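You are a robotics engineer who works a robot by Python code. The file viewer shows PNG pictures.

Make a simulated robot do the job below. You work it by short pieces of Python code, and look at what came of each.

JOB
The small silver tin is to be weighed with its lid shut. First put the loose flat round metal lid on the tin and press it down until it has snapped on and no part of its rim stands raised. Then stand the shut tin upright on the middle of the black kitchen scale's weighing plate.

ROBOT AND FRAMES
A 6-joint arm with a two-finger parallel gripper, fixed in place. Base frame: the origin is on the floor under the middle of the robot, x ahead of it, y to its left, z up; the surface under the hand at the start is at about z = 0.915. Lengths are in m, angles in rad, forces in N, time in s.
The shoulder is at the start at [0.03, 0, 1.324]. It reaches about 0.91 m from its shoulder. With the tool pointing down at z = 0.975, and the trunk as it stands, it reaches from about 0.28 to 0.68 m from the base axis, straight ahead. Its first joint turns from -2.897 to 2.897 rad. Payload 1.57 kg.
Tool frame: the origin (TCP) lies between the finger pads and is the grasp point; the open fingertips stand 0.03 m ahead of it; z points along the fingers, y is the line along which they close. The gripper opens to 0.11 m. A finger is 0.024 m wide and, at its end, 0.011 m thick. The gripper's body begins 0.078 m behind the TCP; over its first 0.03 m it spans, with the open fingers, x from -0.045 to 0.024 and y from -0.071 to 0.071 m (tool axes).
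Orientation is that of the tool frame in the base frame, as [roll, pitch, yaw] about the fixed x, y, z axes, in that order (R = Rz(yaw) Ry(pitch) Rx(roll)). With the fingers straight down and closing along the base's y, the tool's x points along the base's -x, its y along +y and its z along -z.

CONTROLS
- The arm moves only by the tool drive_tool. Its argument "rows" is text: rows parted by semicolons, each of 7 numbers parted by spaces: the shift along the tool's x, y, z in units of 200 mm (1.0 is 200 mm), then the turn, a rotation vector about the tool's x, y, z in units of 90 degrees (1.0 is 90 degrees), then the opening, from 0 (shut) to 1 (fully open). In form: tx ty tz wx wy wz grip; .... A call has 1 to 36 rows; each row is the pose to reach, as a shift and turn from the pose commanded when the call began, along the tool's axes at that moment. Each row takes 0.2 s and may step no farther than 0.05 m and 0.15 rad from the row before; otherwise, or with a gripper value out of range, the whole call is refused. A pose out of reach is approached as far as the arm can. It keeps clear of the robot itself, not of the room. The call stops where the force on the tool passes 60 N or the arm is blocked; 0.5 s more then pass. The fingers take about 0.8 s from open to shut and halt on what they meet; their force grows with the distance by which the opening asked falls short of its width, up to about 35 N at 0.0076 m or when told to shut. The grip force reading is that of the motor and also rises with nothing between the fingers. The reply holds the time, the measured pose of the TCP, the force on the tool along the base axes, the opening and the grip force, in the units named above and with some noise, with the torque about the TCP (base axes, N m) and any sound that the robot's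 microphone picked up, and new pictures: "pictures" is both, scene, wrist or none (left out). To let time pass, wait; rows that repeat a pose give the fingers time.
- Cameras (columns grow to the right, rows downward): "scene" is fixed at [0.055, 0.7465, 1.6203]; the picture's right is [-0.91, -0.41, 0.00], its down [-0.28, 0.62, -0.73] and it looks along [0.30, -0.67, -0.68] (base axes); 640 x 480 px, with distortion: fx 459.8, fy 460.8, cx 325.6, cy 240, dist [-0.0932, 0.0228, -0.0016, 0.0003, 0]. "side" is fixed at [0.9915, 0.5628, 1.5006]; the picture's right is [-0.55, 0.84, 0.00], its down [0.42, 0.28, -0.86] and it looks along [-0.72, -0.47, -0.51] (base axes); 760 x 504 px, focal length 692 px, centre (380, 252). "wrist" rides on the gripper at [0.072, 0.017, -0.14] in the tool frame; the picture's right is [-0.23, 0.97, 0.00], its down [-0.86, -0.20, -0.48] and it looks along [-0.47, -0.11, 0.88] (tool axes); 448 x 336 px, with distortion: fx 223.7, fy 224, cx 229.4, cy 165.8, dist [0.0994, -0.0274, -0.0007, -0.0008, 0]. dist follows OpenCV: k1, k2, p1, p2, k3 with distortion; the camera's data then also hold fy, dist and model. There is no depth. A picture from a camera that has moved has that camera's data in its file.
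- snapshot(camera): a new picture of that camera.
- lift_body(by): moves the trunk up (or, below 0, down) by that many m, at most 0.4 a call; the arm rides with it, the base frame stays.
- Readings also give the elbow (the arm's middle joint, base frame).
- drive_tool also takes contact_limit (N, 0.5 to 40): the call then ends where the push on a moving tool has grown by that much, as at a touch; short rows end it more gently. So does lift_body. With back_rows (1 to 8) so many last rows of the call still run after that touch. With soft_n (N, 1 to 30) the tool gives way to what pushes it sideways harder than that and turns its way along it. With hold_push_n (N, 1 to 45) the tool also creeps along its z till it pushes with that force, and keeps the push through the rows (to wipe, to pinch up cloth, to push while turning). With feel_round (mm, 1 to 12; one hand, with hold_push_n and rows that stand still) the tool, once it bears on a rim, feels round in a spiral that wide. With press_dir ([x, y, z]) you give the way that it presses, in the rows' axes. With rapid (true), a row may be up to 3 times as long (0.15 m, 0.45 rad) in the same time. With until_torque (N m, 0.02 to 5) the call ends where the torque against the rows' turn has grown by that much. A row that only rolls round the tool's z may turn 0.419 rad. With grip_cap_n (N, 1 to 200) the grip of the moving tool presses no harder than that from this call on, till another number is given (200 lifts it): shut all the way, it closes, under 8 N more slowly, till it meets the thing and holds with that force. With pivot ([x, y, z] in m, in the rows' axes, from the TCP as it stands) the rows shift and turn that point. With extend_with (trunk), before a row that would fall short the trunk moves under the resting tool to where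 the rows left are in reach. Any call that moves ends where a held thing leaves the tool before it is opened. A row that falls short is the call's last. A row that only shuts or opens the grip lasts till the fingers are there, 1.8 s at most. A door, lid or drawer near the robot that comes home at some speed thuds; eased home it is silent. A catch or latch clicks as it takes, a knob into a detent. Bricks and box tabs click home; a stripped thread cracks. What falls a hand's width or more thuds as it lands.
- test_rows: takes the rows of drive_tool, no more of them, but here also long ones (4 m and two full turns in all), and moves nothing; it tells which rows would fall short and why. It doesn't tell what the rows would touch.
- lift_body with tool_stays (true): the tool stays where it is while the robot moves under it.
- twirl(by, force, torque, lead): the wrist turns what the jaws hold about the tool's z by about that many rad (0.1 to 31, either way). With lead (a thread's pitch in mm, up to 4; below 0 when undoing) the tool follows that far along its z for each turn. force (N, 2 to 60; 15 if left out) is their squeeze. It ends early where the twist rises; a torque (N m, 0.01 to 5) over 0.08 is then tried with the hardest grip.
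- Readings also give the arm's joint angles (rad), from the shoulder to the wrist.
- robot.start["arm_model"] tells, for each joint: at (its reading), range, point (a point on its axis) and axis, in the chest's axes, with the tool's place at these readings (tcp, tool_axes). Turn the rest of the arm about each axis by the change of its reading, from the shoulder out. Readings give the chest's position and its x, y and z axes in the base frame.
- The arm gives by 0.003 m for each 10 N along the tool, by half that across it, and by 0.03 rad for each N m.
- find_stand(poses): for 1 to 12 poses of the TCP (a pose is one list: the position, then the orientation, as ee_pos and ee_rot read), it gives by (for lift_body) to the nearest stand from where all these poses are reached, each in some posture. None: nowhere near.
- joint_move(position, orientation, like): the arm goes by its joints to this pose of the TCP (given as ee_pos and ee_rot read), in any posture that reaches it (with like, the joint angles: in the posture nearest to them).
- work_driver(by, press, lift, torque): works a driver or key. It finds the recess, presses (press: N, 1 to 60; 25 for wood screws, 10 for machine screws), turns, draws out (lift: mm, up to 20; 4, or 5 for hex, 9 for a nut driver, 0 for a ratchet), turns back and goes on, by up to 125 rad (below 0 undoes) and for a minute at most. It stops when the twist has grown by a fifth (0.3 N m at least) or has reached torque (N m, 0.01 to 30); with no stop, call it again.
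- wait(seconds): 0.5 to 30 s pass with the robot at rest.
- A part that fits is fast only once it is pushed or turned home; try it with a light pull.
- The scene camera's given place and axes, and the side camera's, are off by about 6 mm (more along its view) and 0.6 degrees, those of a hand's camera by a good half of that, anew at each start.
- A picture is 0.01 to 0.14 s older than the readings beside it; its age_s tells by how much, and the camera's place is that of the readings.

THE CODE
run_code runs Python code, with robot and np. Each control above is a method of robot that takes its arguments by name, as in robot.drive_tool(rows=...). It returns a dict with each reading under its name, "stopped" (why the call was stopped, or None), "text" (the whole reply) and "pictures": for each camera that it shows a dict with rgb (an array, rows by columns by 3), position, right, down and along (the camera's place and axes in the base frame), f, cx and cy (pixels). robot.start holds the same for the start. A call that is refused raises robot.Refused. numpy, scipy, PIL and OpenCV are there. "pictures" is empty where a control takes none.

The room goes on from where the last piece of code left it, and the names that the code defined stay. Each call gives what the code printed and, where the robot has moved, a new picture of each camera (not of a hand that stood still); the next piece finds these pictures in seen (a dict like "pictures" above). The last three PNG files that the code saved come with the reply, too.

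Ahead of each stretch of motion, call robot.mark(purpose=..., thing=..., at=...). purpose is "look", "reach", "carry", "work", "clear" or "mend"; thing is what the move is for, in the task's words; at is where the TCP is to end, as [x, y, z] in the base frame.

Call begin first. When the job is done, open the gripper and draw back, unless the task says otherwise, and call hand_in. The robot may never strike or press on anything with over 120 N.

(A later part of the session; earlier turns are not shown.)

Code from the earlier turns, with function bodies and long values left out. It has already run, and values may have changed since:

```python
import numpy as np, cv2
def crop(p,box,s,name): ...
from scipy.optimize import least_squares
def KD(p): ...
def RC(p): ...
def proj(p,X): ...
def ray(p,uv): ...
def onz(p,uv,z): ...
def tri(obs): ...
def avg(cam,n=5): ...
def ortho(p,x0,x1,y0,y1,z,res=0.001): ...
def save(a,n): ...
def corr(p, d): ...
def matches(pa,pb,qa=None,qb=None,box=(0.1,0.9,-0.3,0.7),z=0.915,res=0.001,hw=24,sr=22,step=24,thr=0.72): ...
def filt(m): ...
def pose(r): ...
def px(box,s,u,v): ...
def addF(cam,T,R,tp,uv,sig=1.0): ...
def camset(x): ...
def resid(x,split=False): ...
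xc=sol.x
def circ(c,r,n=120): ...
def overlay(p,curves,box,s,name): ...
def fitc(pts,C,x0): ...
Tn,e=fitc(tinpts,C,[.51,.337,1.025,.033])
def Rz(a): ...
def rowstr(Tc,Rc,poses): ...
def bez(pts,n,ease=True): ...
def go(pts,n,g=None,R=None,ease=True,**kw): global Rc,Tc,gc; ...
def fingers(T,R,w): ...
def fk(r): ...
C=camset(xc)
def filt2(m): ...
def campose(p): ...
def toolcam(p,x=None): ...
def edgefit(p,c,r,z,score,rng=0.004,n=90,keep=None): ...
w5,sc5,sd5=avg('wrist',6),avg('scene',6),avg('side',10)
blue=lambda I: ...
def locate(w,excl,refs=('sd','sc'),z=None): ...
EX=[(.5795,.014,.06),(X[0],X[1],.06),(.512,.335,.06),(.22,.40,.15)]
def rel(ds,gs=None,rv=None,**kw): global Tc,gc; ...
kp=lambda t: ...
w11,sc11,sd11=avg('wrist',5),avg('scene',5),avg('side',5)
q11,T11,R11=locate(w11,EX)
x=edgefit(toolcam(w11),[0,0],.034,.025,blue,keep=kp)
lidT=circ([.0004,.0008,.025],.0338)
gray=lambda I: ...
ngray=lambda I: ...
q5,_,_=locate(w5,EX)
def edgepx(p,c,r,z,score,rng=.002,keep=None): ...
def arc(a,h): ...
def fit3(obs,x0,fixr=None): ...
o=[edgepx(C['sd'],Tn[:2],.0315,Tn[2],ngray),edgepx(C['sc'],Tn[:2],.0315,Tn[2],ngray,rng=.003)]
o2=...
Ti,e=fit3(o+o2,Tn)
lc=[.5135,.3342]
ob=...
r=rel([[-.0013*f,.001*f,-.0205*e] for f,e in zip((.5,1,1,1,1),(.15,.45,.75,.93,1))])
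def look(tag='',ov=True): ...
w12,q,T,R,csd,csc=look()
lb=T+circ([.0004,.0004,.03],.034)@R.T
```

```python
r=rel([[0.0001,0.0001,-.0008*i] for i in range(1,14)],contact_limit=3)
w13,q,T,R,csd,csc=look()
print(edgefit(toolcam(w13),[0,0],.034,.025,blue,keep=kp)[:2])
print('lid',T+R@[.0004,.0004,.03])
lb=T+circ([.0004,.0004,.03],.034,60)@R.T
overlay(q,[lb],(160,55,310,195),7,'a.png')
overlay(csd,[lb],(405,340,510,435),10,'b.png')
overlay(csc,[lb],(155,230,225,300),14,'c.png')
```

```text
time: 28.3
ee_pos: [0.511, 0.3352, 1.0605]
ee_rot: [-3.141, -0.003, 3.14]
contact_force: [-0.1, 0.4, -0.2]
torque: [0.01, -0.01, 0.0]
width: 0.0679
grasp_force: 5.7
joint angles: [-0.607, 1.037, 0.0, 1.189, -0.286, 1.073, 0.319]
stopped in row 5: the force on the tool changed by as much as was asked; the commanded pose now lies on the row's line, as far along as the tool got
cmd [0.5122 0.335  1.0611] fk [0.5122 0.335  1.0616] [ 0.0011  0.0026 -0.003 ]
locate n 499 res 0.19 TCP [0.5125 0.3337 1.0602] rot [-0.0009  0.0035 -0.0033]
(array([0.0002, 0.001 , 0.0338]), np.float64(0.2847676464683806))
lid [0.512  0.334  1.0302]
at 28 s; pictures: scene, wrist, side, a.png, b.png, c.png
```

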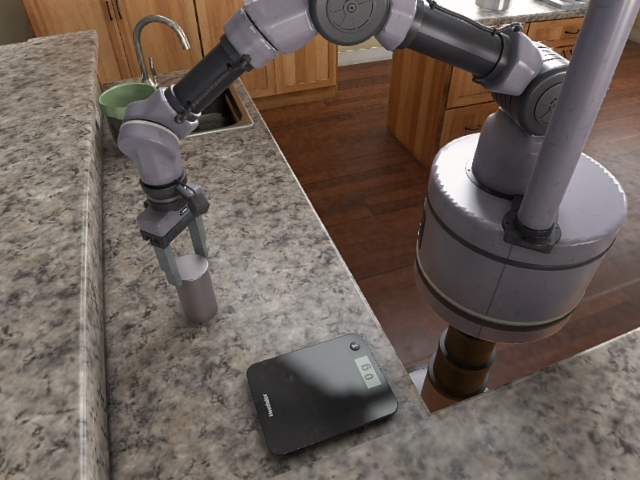

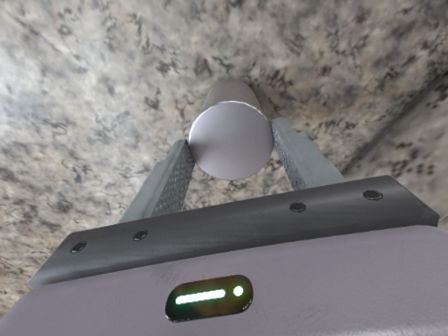

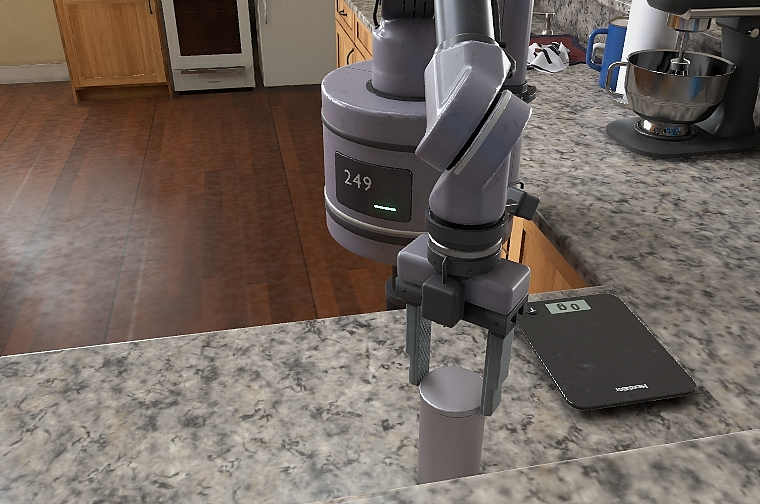

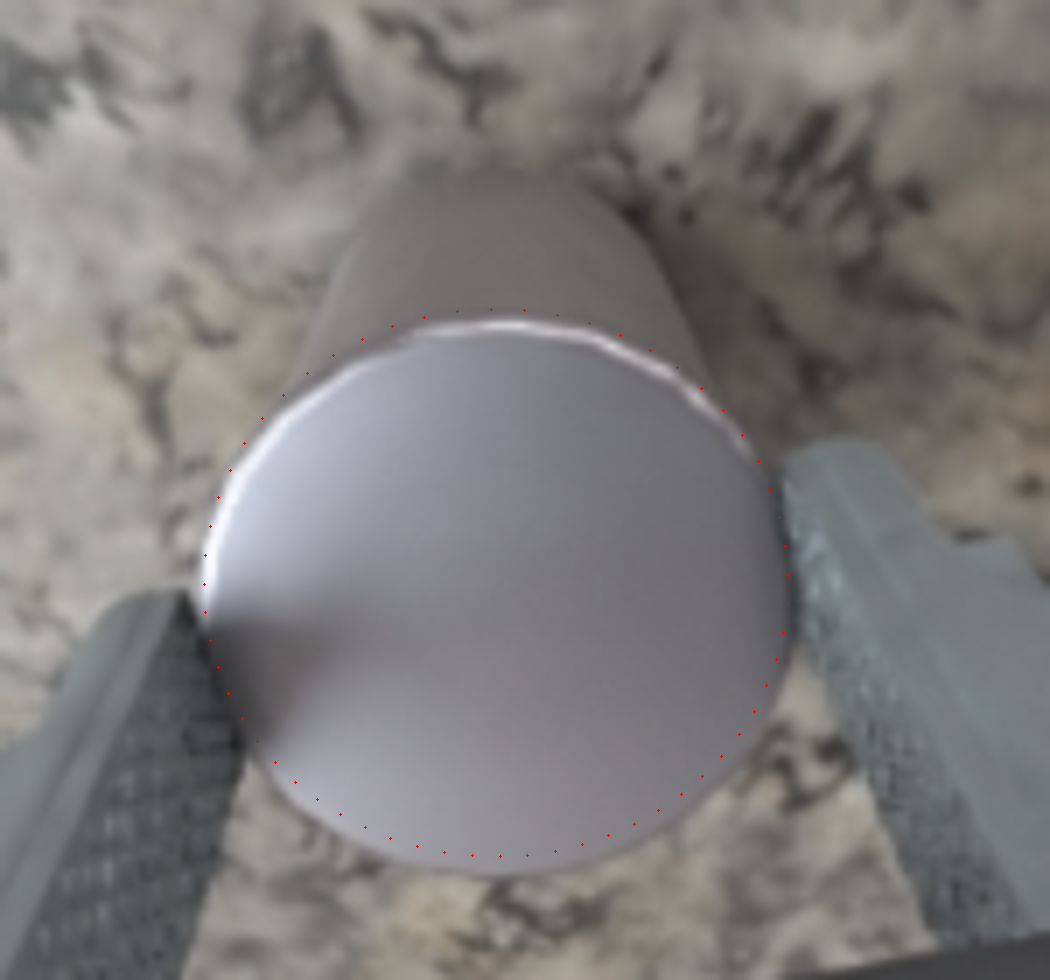

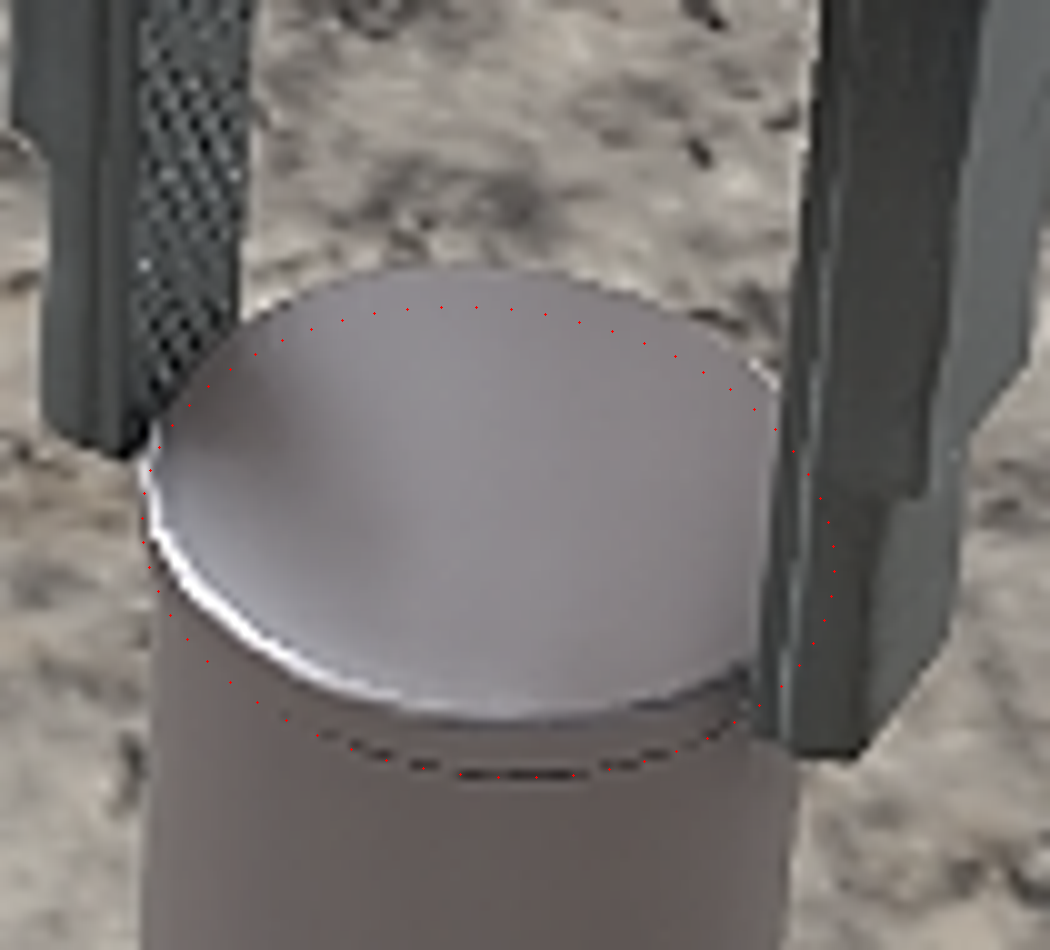

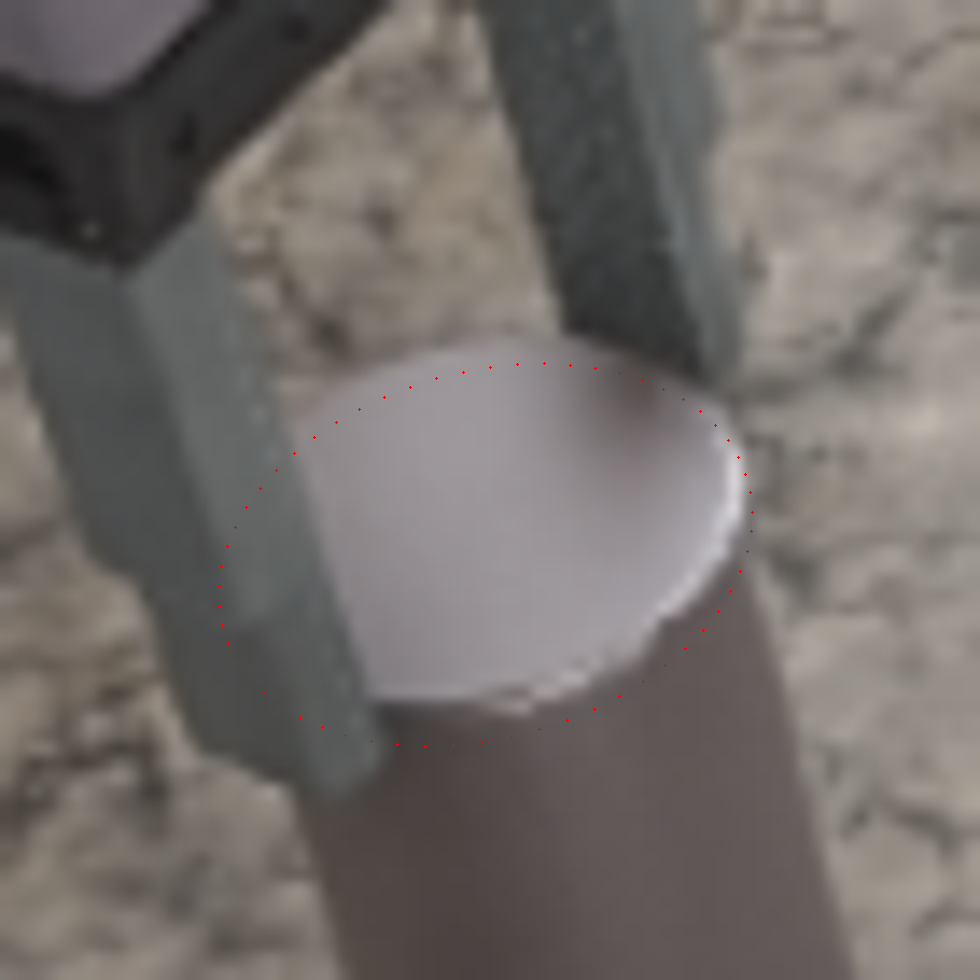

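```python
robot.mark(purpose='work',thing='flat round metal lid',at=[0.5122,0.3348,1.055])
r=rel([[0,0.0005,-.0005*i] for i in range(0,7)])
def show(n=None):
    global q,T,R,csd,csc,wl
    wl,q,T,R,csd,csc=look()
    print('lid in tool',edgefit(toolcam(wl),[0,0],.034,.025,blue,keep=kp)[0]*1000)
    ref=circ([Tn[0],Tn[1],1.0292],.034,60)
    overlay(q,[ref],(160,55,310,195),7,'a.png')
    overlay(csd,[ref],(405,340,510,435),10,'b.png')
    overlay(csc,[ref],(155,230,225,300),14,'c.png')
show()
```

```text
time: 29.8
ee_pos: [0.5115, 0.3356, 1.0595]
ee_rot: [-3.141, -0.001, 3.14]
contact_force: [0.4, -0.2, 7.1]
torque: [-0.01, 0.02, 0.02]
width: 0.068
grasp_force: 6.4
joint angles: [-0.609, 1.04, 0.0, 1.187, -0.286, 1.072, 0.321]
cmd [0.5122 0.3355 1.0581] fk [0.5114 0.3358 1.0607] [ 0.001   0.0023 -0.0025]
locate n 495 res 0.19 TCP [0.5121 0.3344 1.06  ] rot [-0.0007  0.0024 -0.0033]
lid in tool [ 0.2736  1.0277 33.8249]
at 30 s; pictures: scene, wrist, side, a.png, b.png, c.png
```

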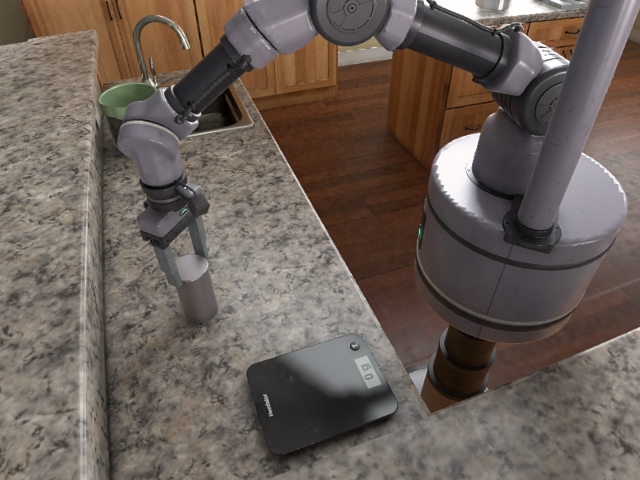

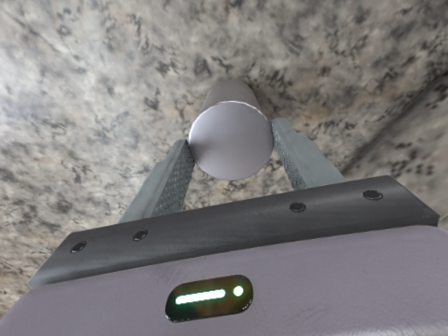

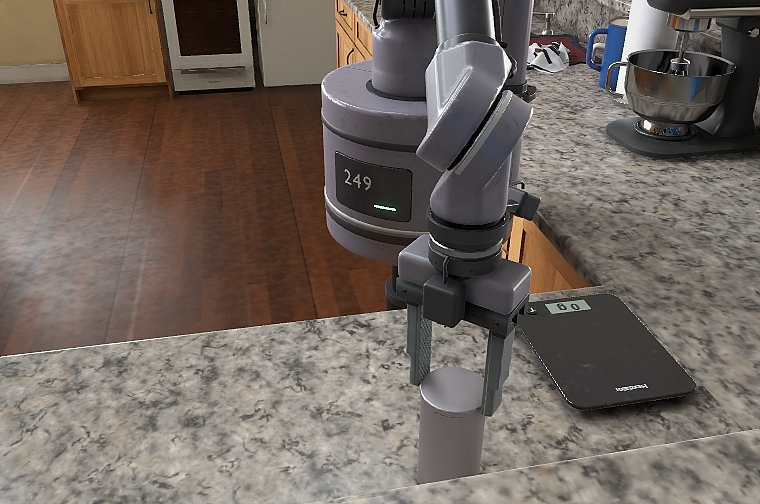

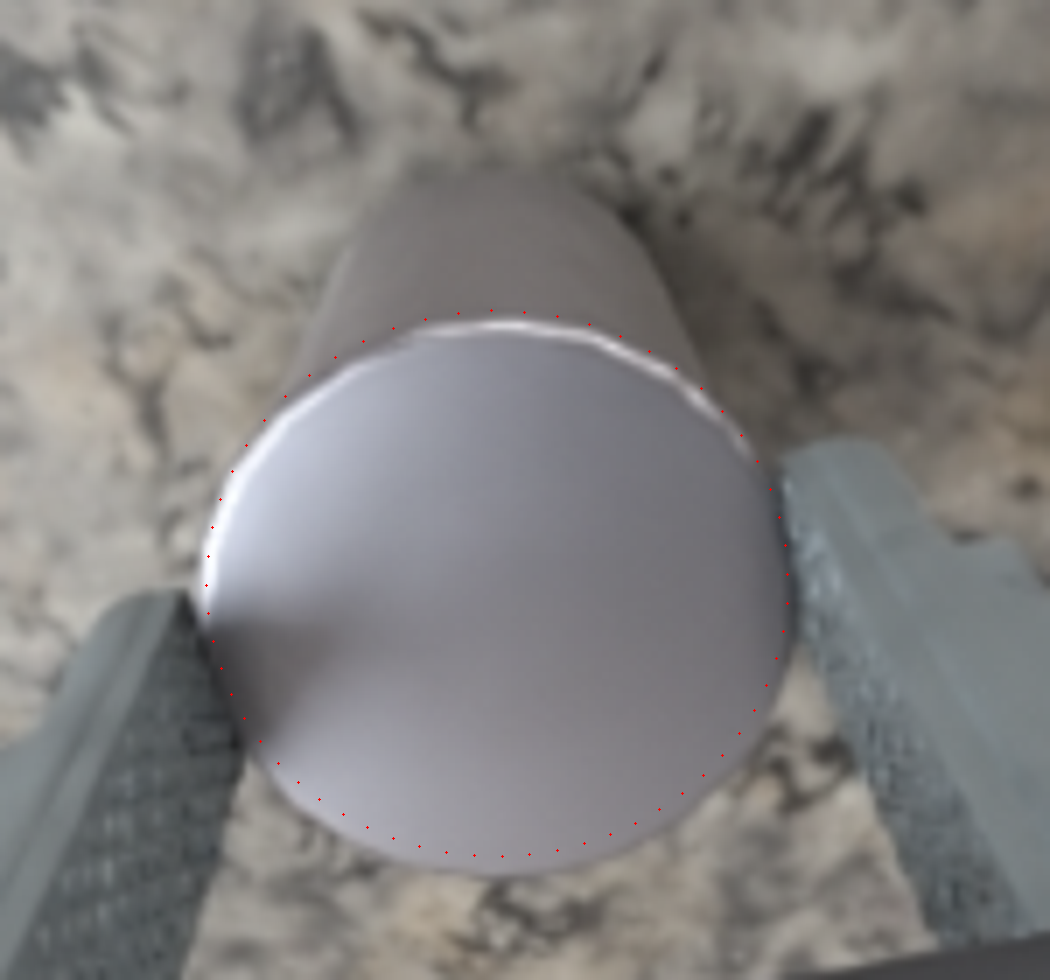

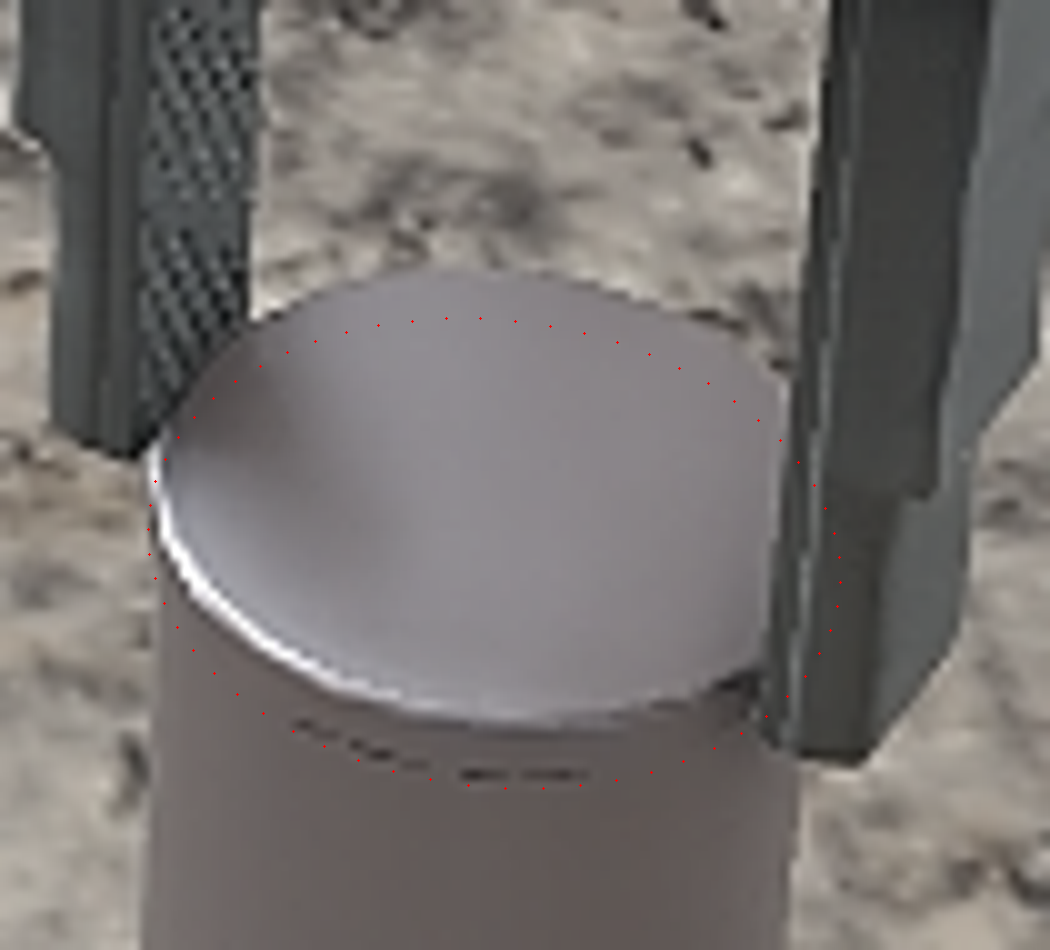

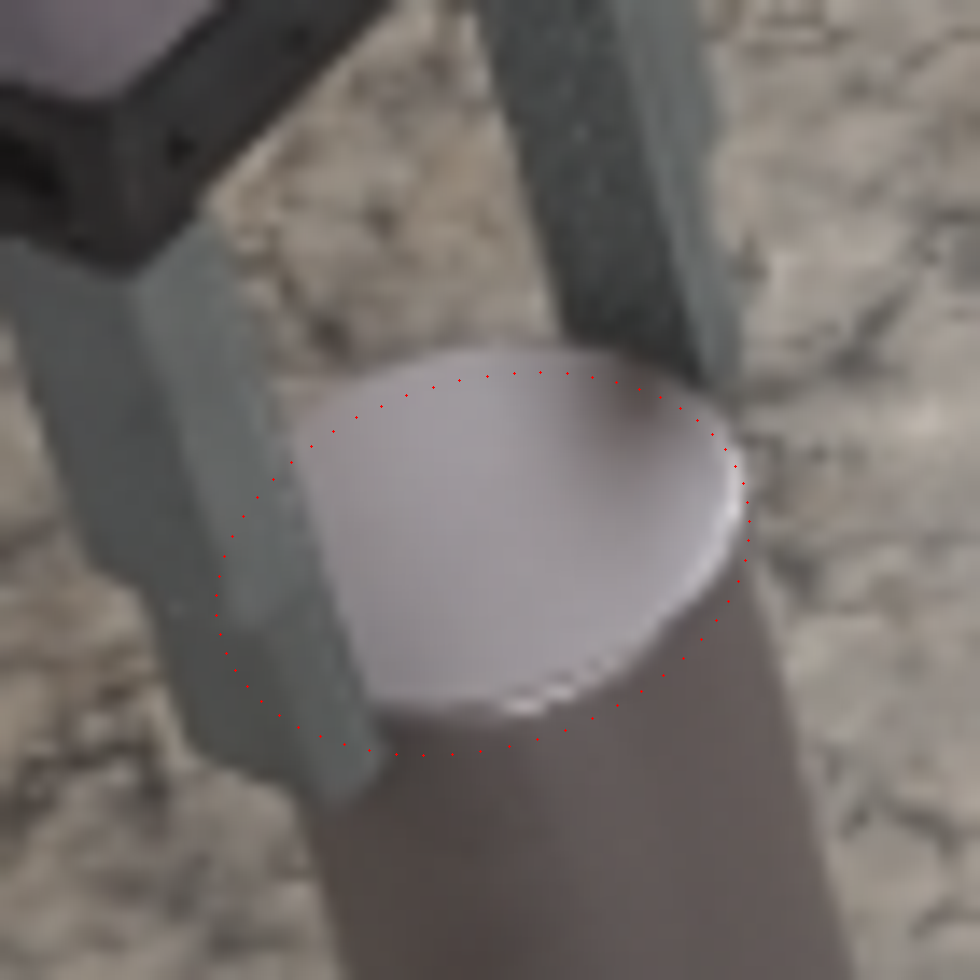

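```python
r=rel([[0,0,-.001*i] for i in range(1,9)],grip_cap_n=30)
show()
```

```text
time: 31.7
ee_pos: [0.511, 0.3356, 1.0585]
ee_rot: [3.141, 0.003, 3.138]
contact_force: [0.1, -2.0, 20.4]
torque: [-0.04, 0.03, 0.03]
width: 0.0671
grasp_force: 25.8
joint angles: [-0.609, 1.045, 0.0, 1.183, -0.288, 1.066, 0.326]
heard: snap
cmd [0.5122 0.3355 1.0501] fk [0.5115 0.3358 1.0588] [ 0.0017 -0.0036 -0.0033]
locate n 490 res 0.2 TCP [0.5125 0.3342 1.0584] rot [ 0.0013 -0.0018 -0.0029]
lid in tool [ 0.0344  0.99   33.9162]
at 32 s; pictures: scene, wrist, side, a.png, b.png, c.png
```

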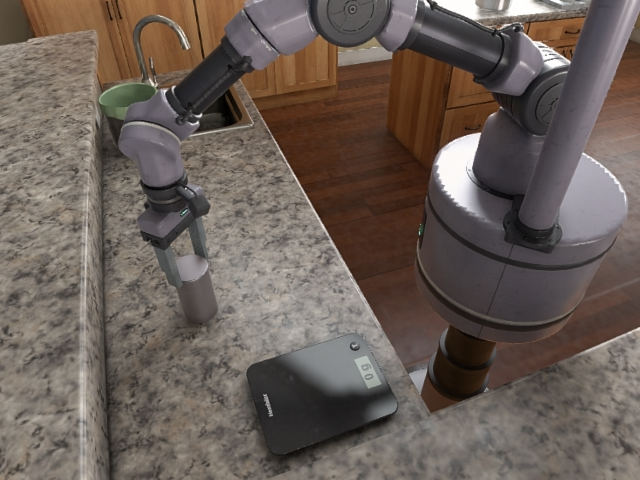

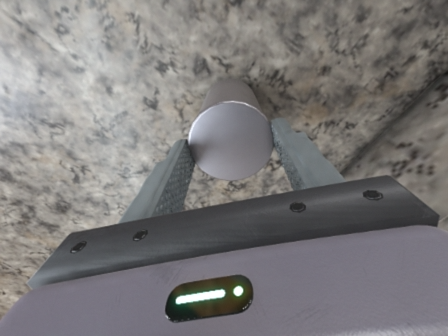

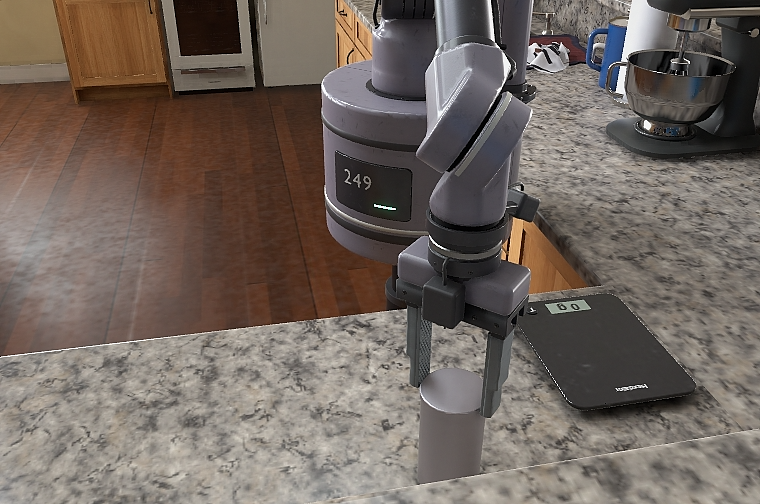

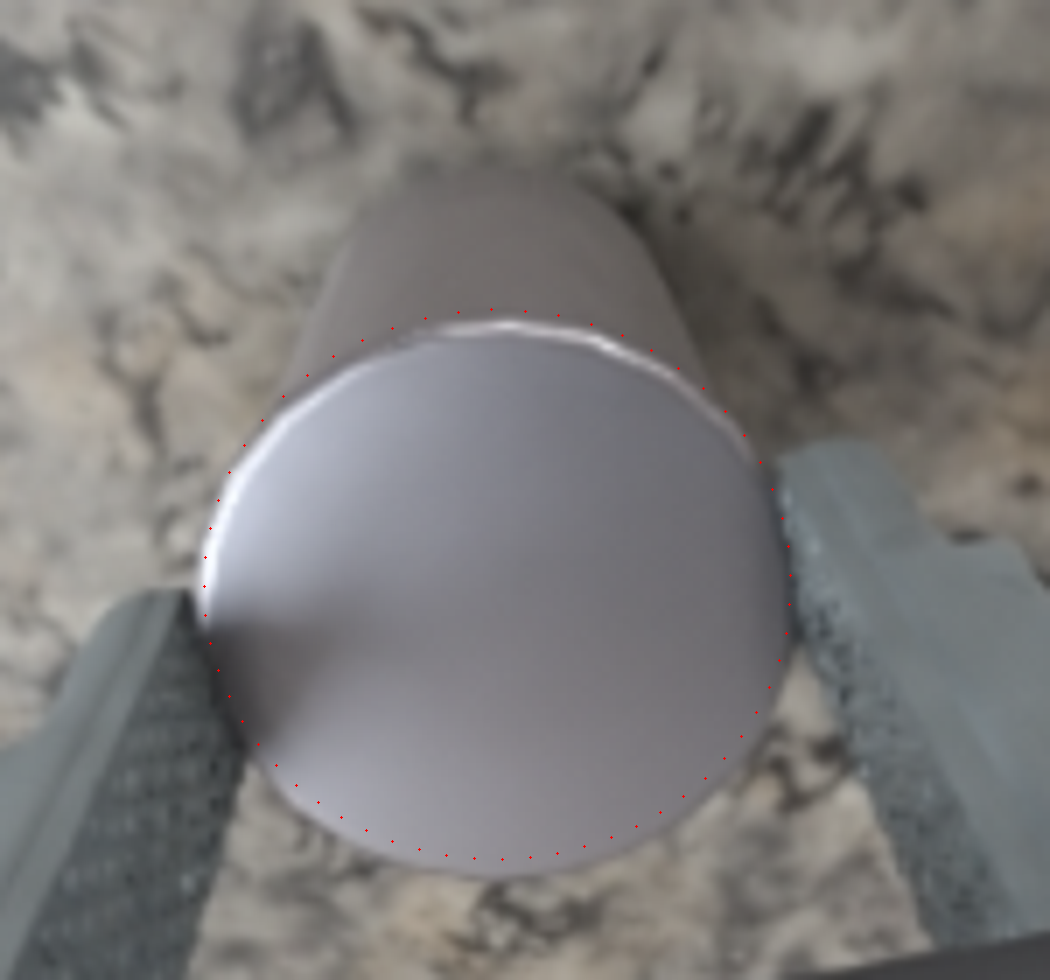

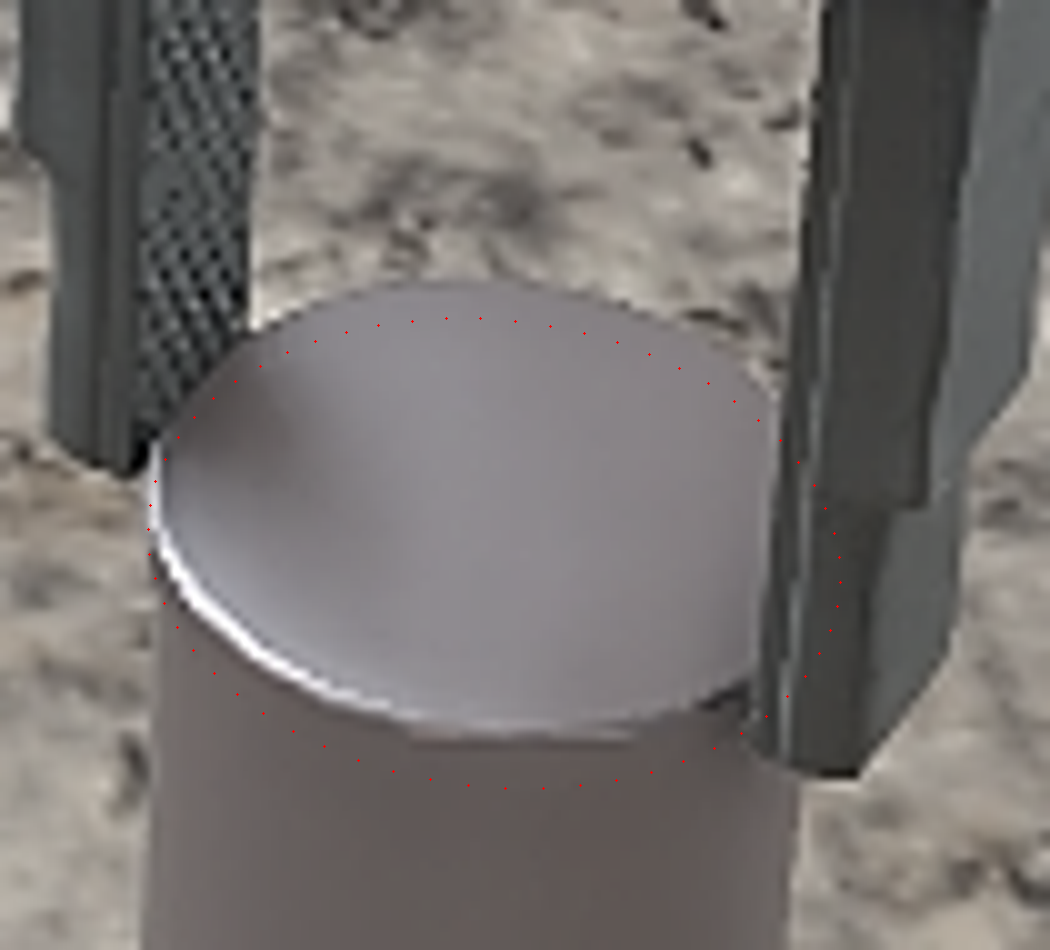

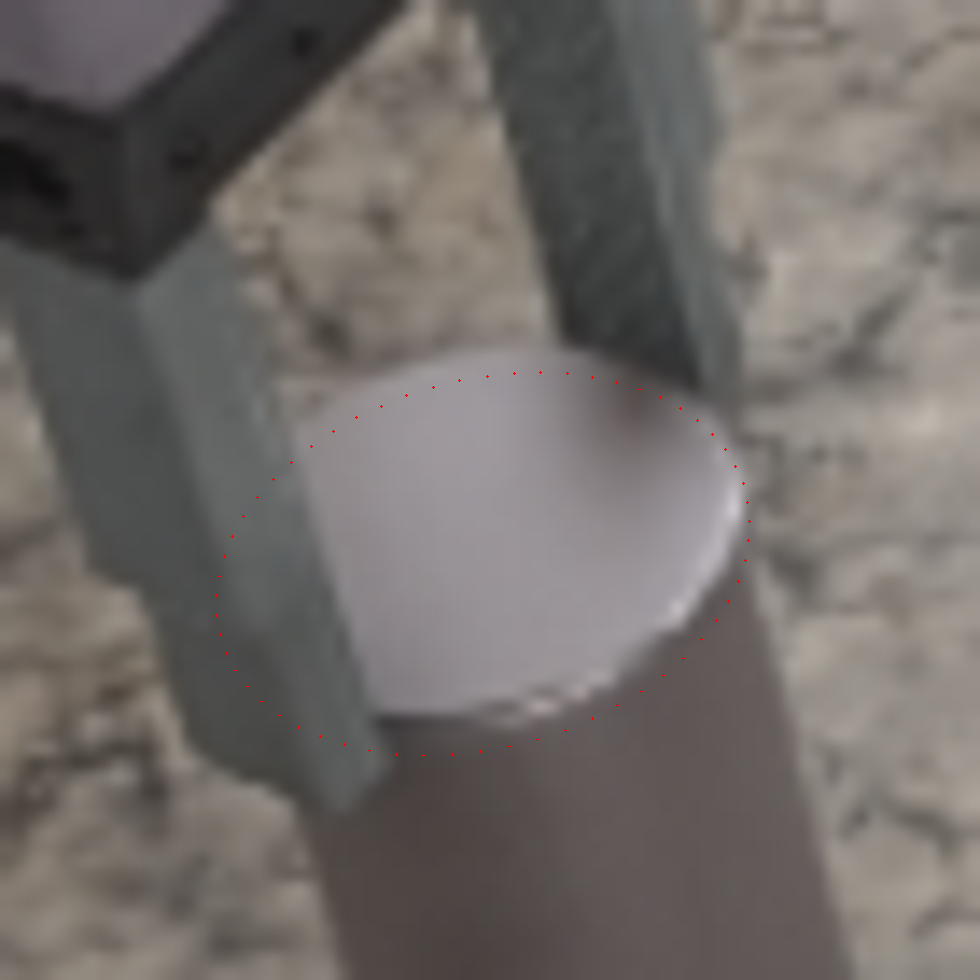

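```python
sdA,scA,wA=csd,csc,q
r=rel([[0,0,-.001*i] for i in range(1,7)],grip_cap_n=200)
show()
```

```text
time: 33.0
ee_pos: [0.5108, 0.3362, 1.057]
ee_rot: [3.138, 0.012, 3.139]
contact_force: [0.0, -1.5, 28.7]
torque: [-0.06, -0.02, 0.01]
width: 0.067
grasp_force: 34.9
joint angles: [-0.611, 1.042, 0.0, 1.194, -0.286, 1.047, 0.335]
cmd [0.5122 0.3355 1.0441] fk [0.5111 0.336  1.0578] [ 0.0039 -0.0121 -0.002 ]
locate n 491 res 0.22 TCP [0.5122 0.3344 1.0574] rot [ 0.0022 -0.0103 -0.0024]
lid in tool [-0.4088  0.8565 34.1327]
at 33 s; pictures: scene, wrist, side, a.png, b.png, c.png
```

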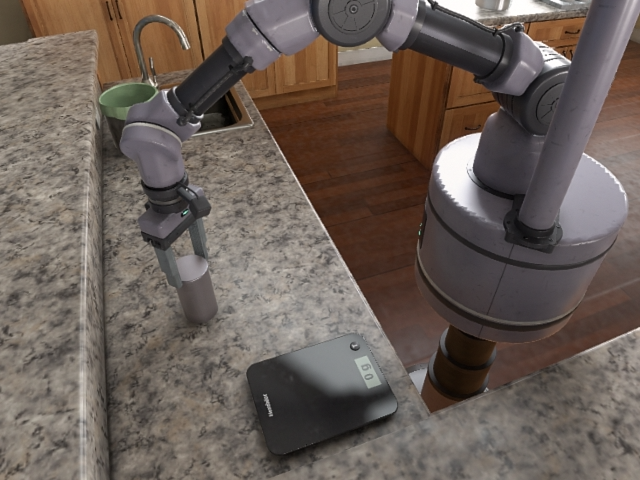

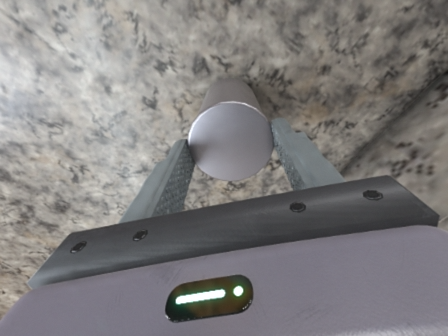

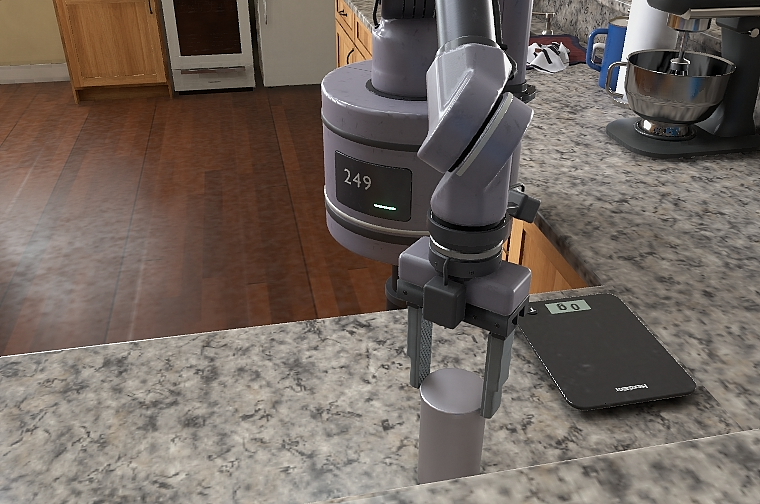

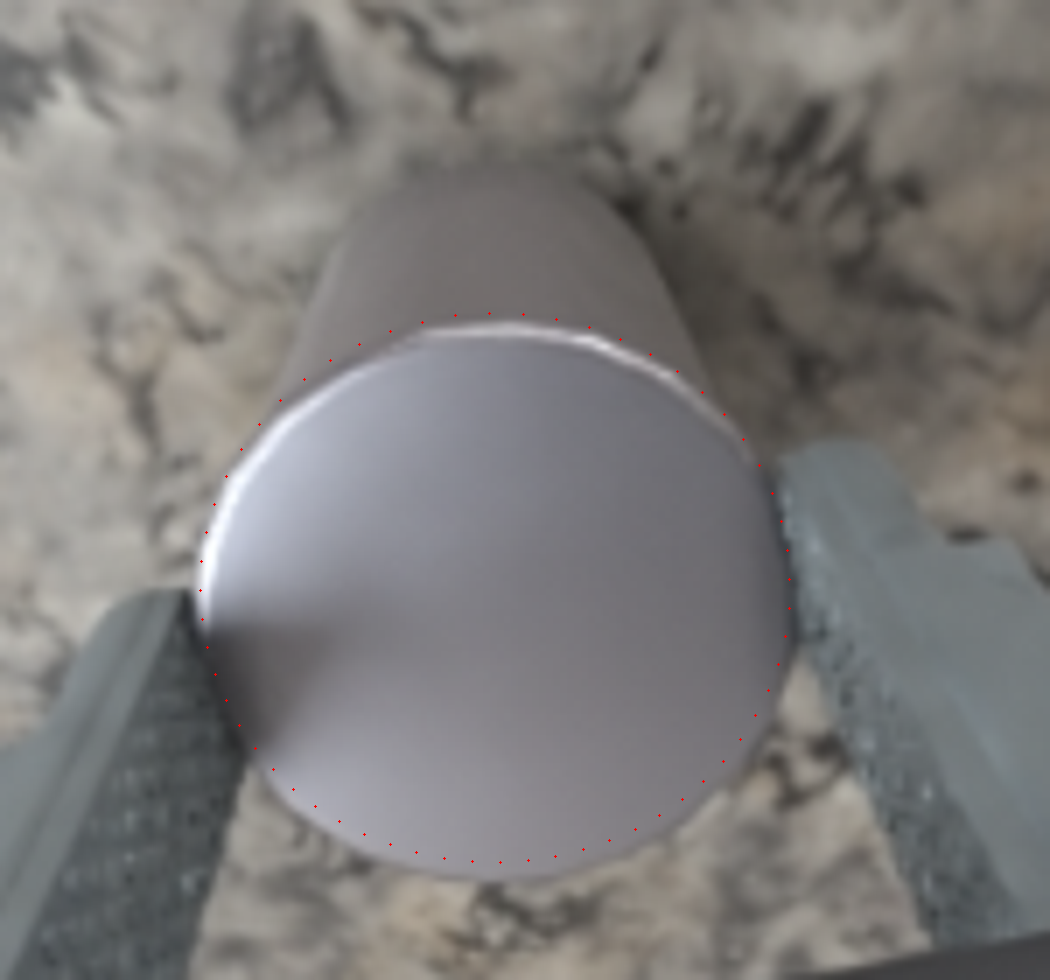

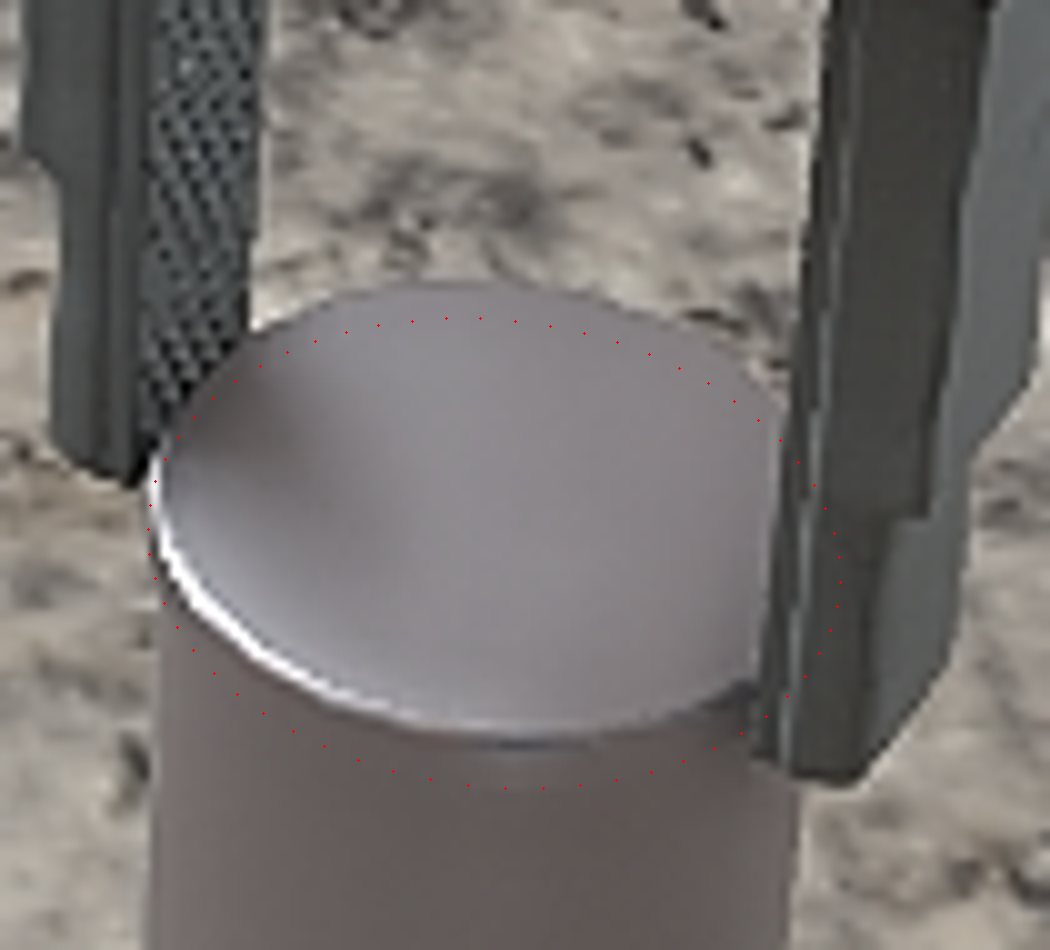

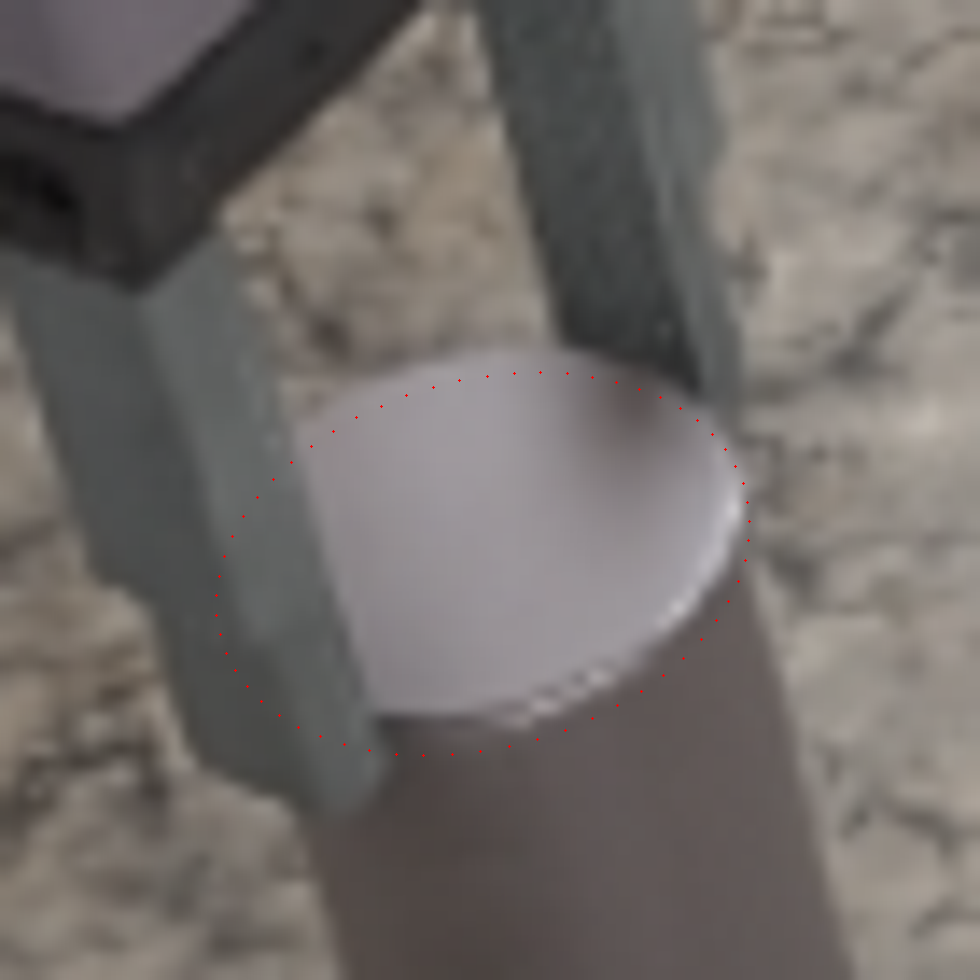

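```python
sdB,scB,wB=csd,csc,q
robot.mark(purpose='reach',thing='shut silver tin',at=[0.5121,0.3348,1.028])
r=rel([[0,0,z] for z in (.004,.009,.013,.0138,.0138,.009,.000,-.009,-.014,-.016)],[0,0,0,0,.76,.76,.76,.76,.76,.76])
wl,q,T,R,csd,csc=look()
ref=circ([Tn[0],Tn[1],1.0292],.034,60)
overlay(q,[ref],(160,75,310,215),7,'a.png')
overlay(csd,[ref],(405,340,510,435),10,'b.png')
overlay(csc,[ref],(155,230,225,300),14,'c.png')
```

```text
time: 35.5
ee_pos: [0.5106, 0.3362, 1.0263]
ee_rot: [3.141, 0.001, 3.139]
contact_force: [0.4, 0.1, -0.9]
torque: [0.0, -0.02, 0.0]
width: 0.0839
grasp_force: 0.0
joint angles: [-0.609, 1.1, 0.0, 1.176, -0.271, 1.011, 0.342]
cmd [0.5122 0.3355 1.0281] fk [0.5119 0.3361 1.0281] [-0.0006 -0.0005 -0.0025]
locate n 365 res 0.2 TCP [0.5121 0.3343 1.0278] rot [-0.0011  0.0014 -0.0024]
at 36 s; pictures: scene, wrist, side, a.png, b.png, c.png
```

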